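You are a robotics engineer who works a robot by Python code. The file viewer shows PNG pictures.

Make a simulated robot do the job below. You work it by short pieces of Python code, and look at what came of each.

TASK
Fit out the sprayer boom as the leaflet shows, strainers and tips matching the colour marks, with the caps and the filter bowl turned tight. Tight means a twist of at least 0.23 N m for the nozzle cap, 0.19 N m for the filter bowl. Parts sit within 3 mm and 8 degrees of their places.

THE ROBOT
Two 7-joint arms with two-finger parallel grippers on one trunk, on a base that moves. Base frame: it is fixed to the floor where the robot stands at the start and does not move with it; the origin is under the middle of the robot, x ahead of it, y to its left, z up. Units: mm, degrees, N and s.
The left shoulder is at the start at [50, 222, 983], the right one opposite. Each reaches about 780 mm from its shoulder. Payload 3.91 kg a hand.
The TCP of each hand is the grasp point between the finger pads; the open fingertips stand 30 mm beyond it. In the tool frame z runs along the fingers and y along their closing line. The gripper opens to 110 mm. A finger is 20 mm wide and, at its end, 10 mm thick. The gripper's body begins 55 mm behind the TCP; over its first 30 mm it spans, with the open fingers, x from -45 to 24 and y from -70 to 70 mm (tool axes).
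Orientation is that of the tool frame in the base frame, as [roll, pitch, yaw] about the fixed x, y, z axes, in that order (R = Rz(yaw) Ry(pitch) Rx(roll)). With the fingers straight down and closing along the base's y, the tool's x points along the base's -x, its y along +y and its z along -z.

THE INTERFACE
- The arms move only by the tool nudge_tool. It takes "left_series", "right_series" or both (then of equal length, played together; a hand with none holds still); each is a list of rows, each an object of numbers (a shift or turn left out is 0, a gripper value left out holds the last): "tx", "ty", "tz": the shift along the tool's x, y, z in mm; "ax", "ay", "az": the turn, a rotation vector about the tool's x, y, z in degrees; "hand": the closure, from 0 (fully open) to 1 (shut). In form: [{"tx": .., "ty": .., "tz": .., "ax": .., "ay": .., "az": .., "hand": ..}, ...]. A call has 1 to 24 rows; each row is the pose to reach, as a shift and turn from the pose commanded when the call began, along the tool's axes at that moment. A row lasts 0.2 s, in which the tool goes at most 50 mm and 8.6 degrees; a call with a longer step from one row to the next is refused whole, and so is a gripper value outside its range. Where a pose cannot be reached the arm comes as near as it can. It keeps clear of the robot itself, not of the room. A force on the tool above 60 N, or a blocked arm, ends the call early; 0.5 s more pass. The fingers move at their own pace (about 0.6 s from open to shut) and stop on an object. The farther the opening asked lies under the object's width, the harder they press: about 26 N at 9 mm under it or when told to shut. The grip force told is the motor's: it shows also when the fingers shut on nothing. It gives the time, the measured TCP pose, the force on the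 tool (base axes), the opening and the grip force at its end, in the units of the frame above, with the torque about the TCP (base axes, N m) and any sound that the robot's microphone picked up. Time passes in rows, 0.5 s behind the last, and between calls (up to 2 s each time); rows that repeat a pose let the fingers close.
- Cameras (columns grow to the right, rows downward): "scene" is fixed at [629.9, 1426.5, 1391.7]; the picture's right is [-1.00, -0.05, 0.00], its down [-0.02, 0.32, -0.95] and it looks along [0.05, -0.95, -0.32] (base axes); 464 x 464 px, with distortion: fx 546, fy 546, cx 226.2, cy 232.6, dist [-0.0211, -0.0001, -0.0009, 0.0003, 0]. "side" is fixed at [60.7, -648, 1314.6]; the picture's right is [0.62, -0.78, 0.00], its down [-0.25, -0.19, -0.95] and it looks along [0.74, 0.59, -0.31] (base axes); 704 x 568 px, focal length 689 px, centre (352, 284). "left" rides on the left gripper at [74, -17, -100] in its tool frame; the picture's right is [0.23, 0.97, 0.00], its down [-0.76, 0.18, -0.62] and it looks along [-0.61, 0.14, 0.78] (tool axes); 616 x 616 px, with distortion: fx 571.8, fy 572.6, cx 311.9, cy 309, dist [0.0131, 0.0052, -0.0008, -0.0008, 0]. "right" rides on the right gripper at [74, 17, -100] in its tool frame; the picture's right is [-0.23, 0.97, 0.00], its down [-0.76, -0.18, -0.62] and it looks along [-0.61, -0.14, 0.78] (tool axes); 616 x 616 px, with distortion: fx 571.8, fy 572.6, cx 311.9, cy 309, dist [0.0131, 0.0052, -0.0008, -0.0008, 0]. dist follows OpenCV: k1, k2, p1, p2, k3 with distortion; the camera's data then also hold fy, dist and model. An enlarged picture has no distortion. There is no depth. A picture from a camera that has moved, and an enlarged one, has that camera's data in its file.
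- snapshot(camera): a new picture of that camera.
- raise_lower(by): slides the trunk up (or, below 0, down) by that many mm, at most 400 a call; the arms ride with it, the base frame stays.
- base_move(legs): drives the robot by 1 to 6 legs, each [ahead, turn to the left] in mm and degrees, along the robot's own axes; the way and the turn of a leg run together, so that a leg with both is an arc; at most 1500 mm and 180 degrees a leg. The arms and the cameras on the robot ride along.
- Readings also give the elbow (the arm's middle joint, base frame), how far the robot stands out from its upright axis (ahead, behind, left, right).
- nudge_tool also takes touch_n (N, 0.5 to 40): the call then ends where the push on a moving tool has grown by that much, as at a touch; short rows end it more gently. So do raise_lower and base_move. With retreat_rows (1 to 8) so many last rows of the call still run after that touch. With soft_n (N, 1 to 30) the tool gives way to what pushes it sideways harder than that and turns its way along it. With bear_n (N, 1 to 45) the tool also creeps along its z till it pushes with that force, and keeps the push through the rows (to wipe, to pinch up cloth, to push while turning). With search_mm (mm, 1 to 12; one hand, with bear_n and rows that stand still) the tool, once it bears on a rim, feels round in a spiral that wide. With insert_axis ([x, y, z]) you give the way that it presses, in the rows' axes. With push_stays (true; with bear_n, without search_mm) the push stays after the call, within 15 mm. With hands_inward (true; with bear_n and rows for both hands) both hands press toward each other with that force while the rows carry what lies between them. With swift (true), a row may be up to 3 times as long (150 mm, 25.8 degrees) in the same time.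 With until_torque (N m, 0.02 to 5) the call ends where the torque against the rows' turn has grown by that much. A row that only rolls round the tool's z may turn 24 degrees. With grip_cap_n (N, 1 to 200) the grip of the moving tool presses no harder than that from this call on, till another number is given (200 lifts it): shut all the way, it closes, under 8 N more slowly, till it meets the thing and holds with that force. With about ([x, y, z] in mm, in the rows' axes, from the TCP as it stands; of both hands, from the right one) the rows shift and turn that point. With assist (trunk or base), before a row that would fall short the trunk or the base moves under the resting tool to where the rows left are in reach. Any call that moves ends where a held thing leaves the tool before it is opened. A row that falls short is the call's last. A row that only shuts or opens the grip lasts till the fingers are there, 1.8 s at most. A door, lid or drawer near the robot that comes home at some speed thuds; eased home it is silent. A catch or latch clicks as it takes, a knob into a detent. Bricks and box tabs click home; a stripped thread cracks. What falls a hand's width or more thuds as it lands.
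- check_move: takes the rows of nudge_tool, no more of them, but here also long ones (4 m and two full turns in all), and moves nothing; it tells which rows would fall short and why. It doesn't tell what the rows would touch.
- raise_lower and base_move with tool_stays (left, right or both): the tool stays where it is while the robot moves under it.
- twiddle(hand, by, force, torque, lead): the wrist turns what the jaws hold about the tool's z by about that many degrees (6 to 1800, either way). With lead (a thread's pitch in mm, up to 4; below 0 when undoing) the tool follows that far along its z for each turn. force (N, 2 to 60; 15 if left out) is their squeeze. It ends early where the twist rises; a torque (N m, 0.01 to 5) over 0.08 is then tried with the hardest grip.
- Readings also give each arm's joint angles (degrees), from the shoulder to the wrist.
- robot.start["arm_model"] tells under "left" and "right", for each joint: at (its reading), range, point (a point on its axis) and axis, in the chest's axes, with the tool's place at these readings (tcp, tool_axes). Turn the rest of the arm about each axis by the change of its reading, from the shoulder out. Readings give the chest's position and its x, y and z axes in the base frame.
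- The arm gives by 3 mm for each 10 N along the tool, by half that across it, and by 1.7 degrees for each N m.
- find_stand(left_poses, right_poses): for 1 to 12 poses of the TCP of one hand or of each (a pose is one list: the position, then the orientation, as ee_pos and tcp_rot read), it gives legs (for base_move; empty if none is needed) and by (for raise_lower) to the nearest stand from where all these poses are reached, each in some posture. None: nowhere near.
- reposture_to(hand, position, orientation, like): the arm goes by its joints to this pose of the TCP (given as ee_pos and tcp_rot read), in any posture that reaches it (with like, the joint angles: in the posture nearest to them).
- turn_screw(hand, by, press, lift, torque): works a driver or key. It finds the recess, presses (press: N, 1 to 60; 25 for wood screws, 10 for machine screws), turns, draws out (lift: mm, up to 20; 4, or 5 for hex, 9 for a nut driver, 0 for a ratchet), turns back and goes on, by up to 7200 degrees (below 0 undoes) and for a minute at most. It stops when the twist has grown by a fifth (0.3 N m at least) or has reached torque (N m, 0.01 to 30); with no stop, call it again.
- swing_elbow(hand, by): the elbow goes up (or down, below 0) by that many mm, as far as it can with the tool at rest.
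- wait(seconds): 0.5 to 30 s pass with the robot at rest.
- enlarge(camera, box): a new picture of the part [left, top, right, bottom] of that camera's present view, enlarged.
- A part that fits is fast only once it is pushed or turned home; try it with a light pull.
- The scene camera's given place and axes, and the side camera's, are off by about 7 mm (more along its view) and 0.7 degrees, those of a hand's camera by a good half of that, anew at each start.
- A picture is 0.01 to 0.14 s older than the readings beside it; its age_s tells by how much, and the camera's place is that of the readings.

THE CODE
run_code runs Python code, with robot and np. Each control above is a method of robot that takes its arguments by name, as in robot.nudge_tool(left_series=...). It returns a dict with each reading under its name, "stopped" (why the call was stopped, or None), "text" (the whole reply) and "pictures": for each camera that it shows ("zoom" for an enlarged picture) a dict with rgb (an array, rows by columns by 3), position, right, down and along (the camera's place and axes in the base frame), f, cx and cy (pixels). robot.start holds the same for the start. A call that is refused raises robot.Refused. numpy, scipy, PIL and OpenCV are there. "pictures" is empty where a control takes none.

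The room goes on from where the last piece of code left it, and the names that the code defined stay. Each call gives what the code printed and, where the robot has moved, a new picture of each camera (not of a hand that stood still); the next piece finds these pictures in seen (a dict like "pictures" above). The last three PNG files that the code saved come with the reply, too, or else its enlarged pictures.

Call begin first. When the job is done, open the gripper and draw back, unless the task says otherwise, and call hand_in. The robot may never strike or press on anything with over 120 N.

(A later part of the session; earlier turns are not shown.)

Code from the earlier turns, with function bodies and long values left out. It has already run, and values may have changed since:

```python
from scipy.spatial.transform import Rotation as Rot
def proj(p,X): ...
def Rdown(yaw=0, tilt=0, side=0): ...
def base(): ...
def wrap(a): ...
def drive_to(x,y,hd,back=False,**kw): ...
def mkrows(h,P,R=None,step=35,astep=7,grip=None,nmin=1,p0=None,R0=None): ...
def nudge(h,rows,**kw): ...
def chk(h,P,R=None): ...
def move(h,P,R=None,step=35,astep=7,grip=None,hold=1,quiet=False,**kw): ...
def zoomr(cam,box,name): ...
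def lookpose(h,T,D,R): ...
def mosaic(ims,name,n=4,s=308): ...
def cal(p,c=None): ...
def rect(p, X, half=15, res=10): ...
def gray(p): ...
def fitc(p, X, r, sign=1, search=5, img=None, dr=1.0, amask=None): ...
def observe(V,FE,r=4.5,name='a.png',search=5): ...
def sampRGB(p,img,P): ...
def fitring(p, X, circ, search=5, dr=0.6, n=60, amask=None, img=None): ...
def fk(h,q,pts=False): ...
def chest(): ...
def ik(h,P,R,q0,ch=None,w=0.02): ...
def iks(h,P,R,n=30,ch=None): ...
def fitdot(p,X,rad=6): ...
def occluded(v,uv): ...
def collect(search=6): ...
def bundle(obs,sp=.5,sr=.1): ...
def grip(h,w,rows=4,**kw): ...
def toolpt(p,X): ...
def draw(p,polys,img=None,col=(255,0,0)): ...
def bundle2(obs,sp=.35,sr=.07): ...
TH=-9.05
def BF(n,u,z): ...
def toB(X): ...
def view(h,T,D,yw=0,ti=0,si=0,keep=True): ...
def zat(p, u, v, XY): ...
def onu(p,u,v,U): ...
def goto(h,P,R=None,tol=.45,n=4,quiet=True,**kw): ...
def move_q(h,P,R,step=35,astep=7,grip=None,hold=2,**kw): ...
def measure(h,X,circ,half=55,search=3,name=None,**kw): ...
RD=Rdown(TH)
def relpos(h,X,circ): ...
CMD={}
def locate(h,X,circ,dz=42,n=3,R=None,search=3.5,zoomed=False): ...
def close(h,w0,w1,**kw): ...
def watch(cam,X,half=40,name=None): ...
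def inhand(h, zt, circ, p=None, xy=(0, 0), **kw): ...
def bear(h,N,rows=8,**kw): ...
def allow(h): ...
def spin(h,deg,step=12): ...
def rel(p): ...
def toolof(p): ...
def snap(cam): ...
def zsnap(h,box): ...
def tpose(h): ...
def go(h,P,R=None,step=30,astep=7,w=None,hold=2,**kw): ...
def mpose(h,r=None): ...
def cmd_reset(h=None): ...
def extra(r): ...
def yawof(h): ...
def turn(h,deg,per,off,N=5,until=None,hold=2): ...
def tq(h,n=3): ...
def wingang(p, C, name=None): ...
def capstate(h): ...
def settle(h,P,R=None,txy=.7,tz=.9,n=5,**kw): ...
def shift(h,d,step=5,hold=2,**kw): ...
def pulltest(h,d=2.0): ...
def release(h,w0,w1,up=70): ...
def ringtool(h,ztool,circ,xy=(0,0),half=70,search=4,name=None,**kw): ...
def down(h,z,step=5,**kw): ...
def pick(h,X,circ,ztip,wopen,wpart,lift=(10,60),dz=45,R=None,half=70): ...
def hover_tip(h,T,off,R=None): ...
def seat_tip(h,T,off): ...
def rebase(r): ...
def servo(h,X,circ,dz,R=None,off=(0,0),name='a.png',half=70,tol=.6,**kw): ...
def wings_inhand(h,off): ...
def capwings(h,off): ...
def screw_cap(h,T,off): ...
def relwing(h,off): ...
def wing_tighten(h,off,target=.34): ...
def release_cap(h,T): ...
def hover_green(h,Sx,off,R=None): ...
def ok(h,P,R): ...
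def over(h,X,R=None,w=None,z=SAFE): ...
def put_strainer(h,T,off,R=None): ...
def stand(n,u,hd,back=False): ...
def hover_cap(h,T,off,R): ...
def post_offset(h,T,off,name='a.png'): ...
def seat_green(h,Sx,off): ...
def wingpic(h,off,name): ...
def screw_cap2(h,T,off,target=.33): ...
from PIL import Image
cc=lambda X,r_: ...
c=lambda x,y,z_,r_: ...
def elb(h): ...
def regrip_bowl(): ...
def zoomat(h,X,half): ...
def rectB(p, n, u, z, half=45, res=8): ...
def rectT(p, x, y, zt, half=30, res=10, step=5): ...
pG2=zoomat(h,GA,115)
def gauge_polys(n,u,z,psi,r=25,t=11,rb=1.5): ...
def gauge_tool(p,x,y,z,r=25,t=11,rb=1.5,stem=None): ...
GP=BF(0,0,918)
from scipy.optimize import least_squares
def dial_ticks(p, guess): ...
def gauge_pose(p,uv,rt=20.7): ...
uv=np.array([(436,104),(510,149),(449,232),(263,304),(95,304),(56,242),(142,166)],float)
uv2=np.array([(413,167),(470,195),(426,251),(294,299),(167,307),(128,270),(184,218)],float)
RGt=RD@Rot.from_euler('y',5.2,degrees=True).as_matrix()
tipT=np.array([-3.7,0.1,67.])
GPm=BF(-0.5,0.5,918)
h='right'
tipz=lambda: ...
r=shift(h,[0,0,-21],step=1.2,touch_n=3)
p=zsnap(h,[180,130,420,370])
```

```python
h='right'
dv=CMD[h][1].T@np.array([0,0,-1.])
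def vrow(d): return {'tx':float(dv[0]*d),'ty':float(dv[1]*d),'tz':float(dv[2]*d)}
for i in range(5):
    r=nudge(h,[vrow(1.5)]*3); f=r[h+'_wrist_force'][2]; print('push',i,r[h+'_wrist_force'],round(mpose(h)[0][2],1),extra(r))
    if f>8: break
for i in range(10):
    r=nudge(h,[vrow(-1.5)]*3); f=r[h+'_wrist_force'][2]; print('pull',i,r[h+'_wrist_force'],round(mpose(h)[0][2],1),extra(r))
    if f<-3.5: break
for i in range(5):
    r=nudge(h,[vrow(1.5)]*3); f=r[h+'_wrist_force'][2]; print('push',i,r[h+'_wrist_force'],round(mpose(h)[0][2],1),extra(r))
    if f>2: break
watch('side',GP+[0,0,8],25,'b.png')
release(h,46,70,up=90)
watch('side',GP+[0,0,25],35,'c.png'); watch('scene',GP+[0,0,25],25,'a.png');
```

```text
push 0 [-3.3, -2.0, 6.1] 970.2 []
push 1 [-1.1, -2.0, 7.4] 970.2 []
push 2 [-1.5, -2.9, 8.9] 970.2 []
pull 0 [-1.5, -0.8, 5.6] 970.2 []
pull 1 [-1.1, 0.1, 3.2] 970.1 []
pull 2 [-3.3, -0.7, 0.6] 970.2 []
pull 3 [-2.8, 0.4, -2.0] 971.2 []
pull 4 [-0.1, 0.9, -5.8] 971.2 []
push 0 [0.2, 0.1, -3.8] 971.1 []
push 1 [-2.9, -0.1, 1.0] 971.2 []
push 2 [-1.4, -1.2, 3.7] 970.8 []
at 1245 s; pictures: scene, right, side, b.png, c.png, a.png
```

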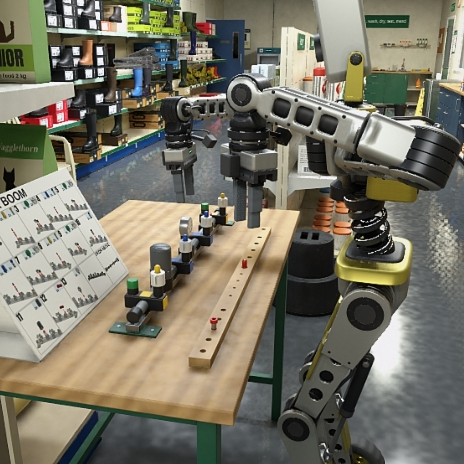

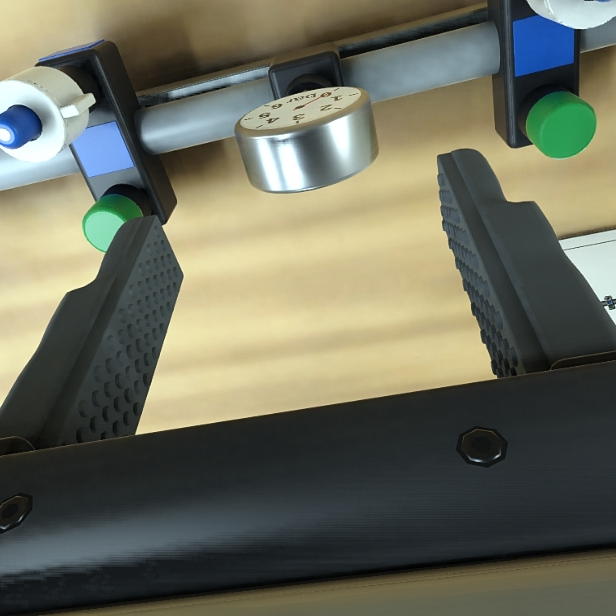

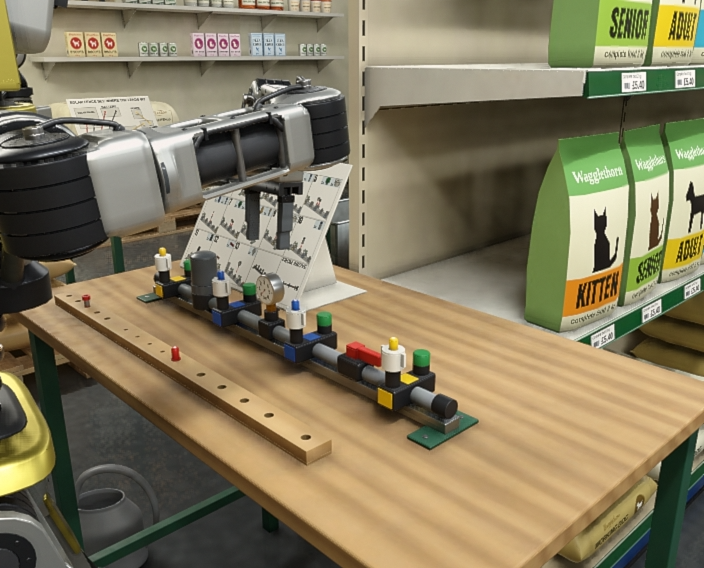

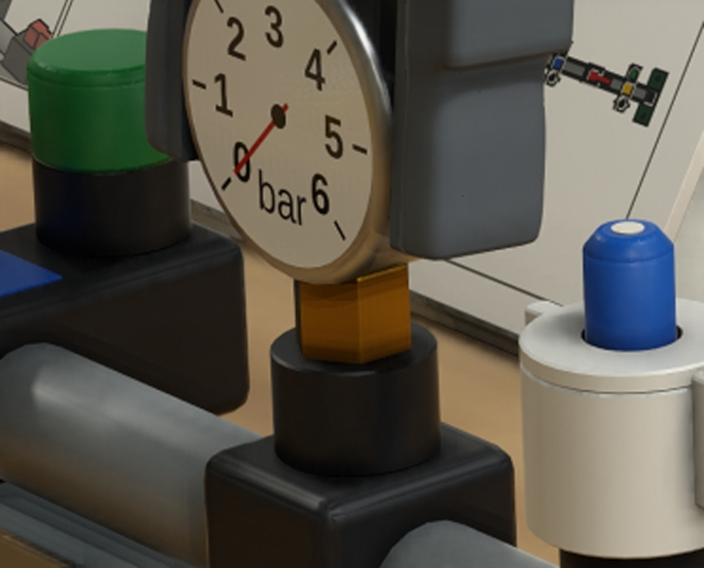

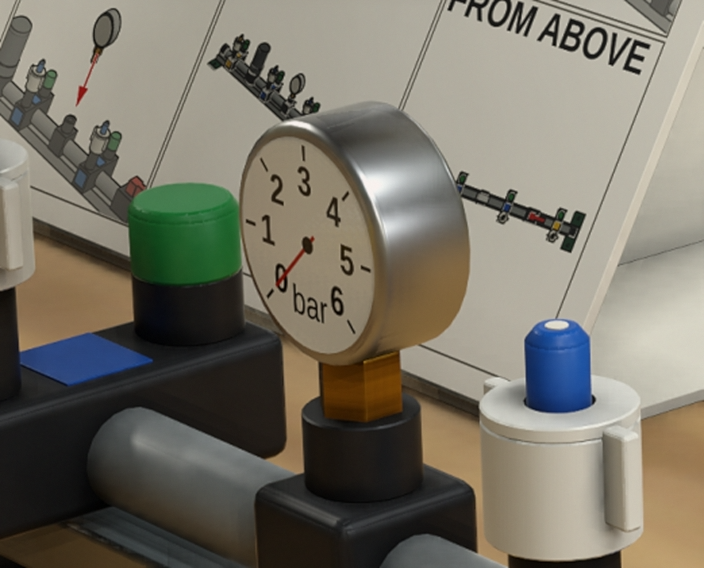

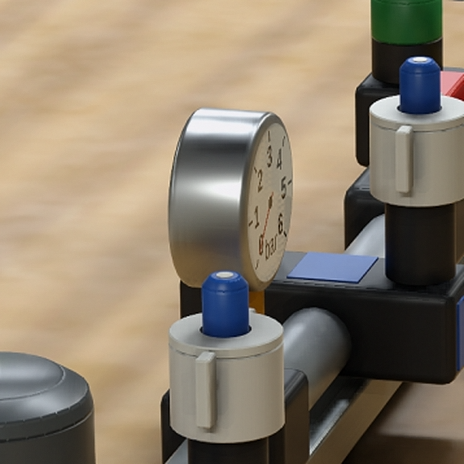

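```python
h='right'
P=CMD[h][0].copy(); go(h,[P[0],P[1],1120],RD,step=20)
ok(h,BF(-120,-330,1130),Rdown(TH-15)); r=go(h,BF(-120,-330,1130),Rdown(TH-15),w=100)
h='left'
print(toB(CMD[h][0]),yawof(h)-TH)
R_=Rdown(TH+15,25); X_=BF(20,310,1070)
ok(h,X_,R_); r=go(h,X_,R_,w=105,step=20)
p=snap(h); Image.fromarray(p['rgb'][::-1,::-1]).save('a.png')
```

```text
[-228.4  390.1 1130.1] 41.35000000000001
at 1253 s; pictures: scene, right, left, side, a.png
```

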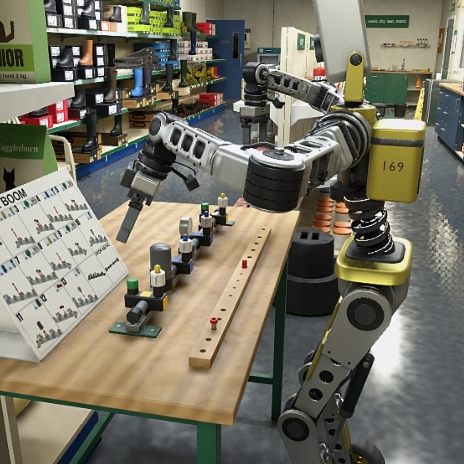

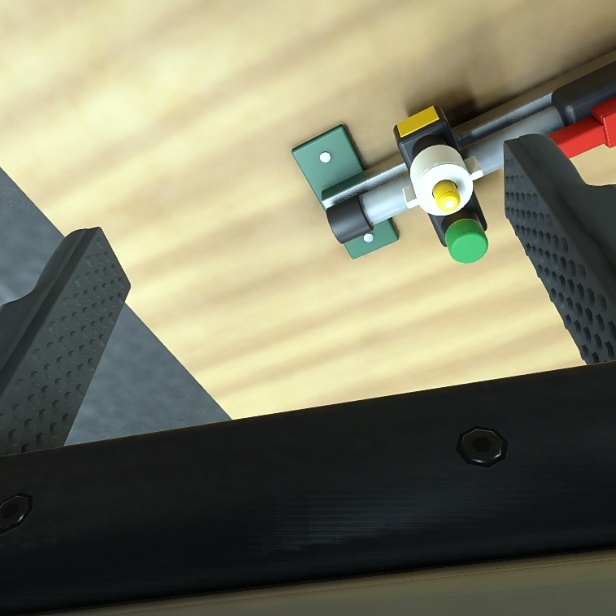

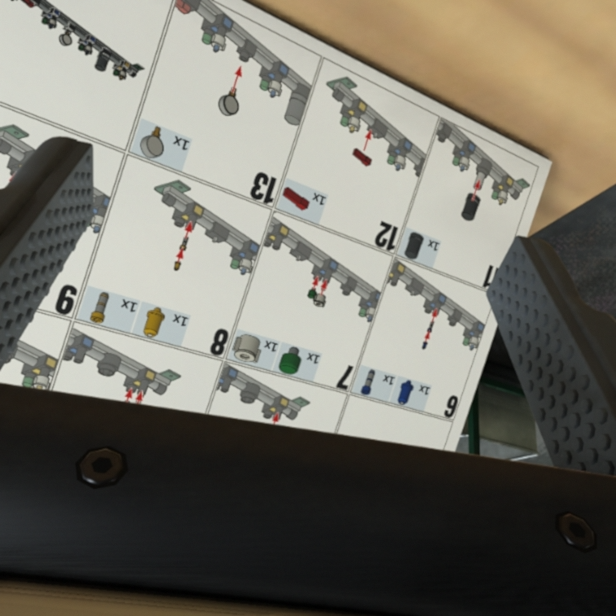

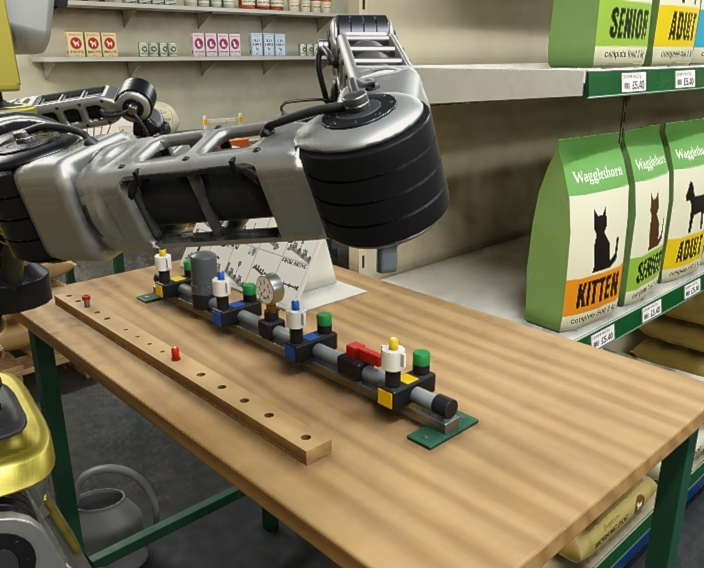

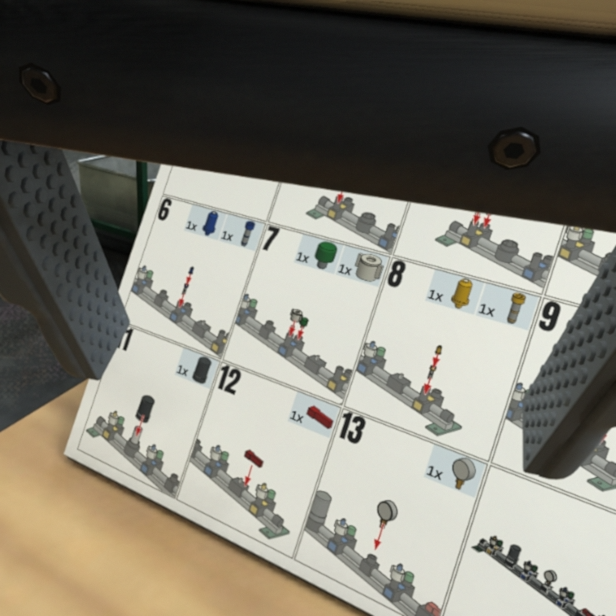

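```python
h='left'
p=zsnap(h,[125,40,275,190]); Image.fromarray(p['rgb'][::-1,::-1]).resize((900,900),Image.LANCZOS).save('a.png')
R_=Rdown(TH+35); X_=BF(-230,400,1135)
ok(h,X_,R_); r=go(h,X_,R_,w=110,step=25)
h='right'
X_=BF(-250,-500,1150); R_=Rdown(TH-55)
t=chk(h,X_,R_)['text']; print(t)
if t=='every row is in reach': r=go(h,X_,R_,w=110)
else: grip(h,110)
p=zsnap('scene',[100,180,280,375]); Image.fromarray(p['rgb']).resize((928,928),Image.LANCZOS).save('b.png')
```

```text
every row is in reach
at 1258 s; pictures: scene, right, left, side, a.png, b.png
```

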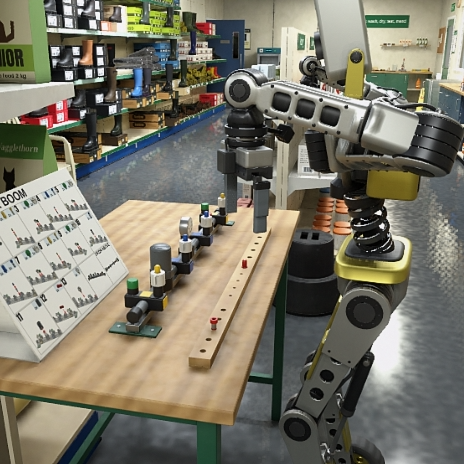

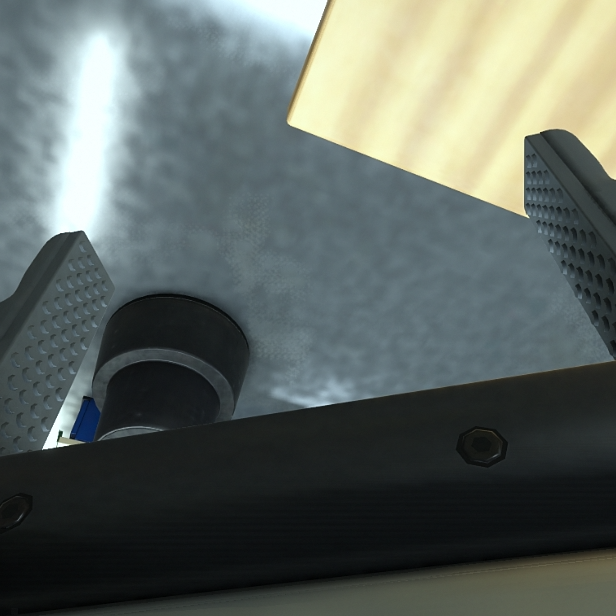

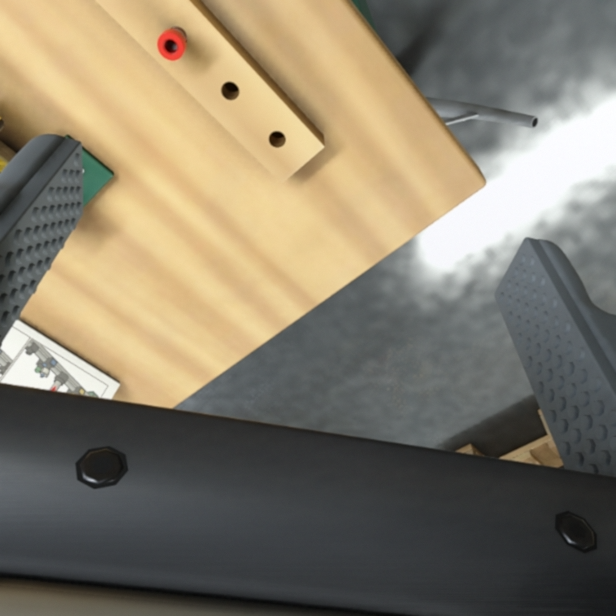

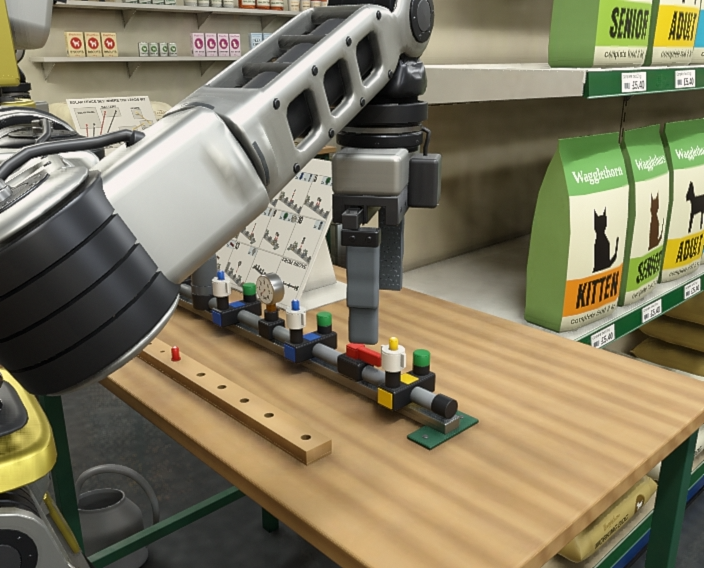

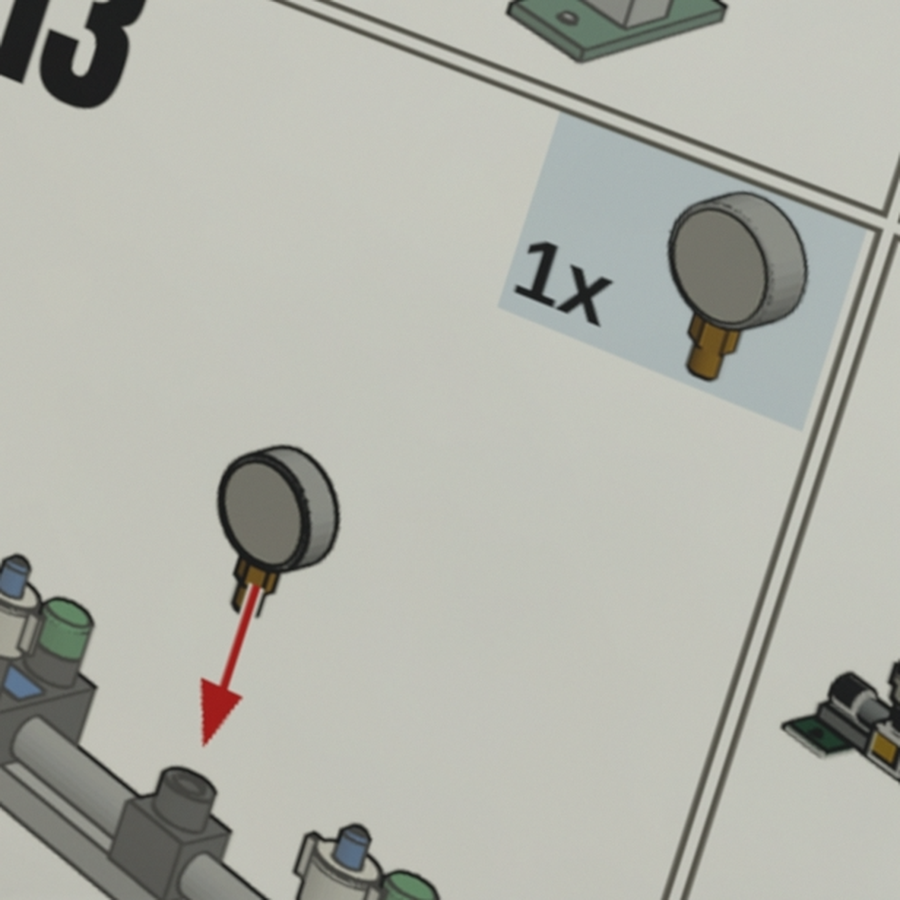

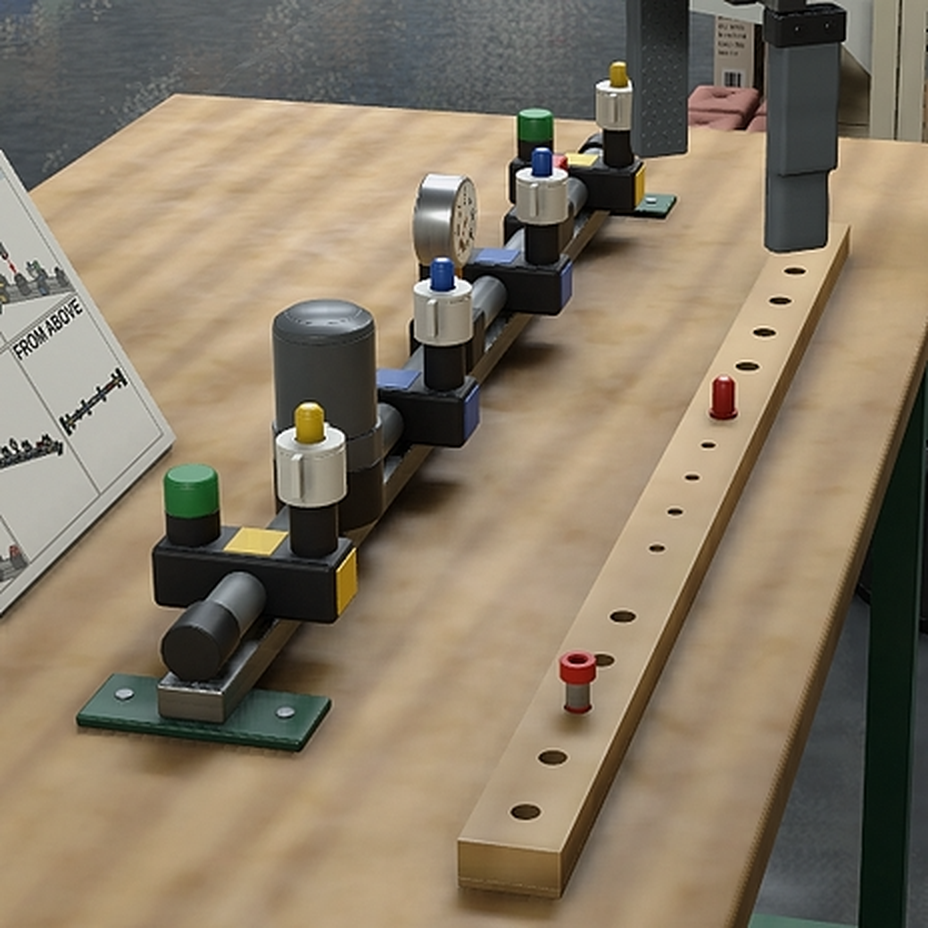

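Request:
hand_in()

```text
Handed in.
```

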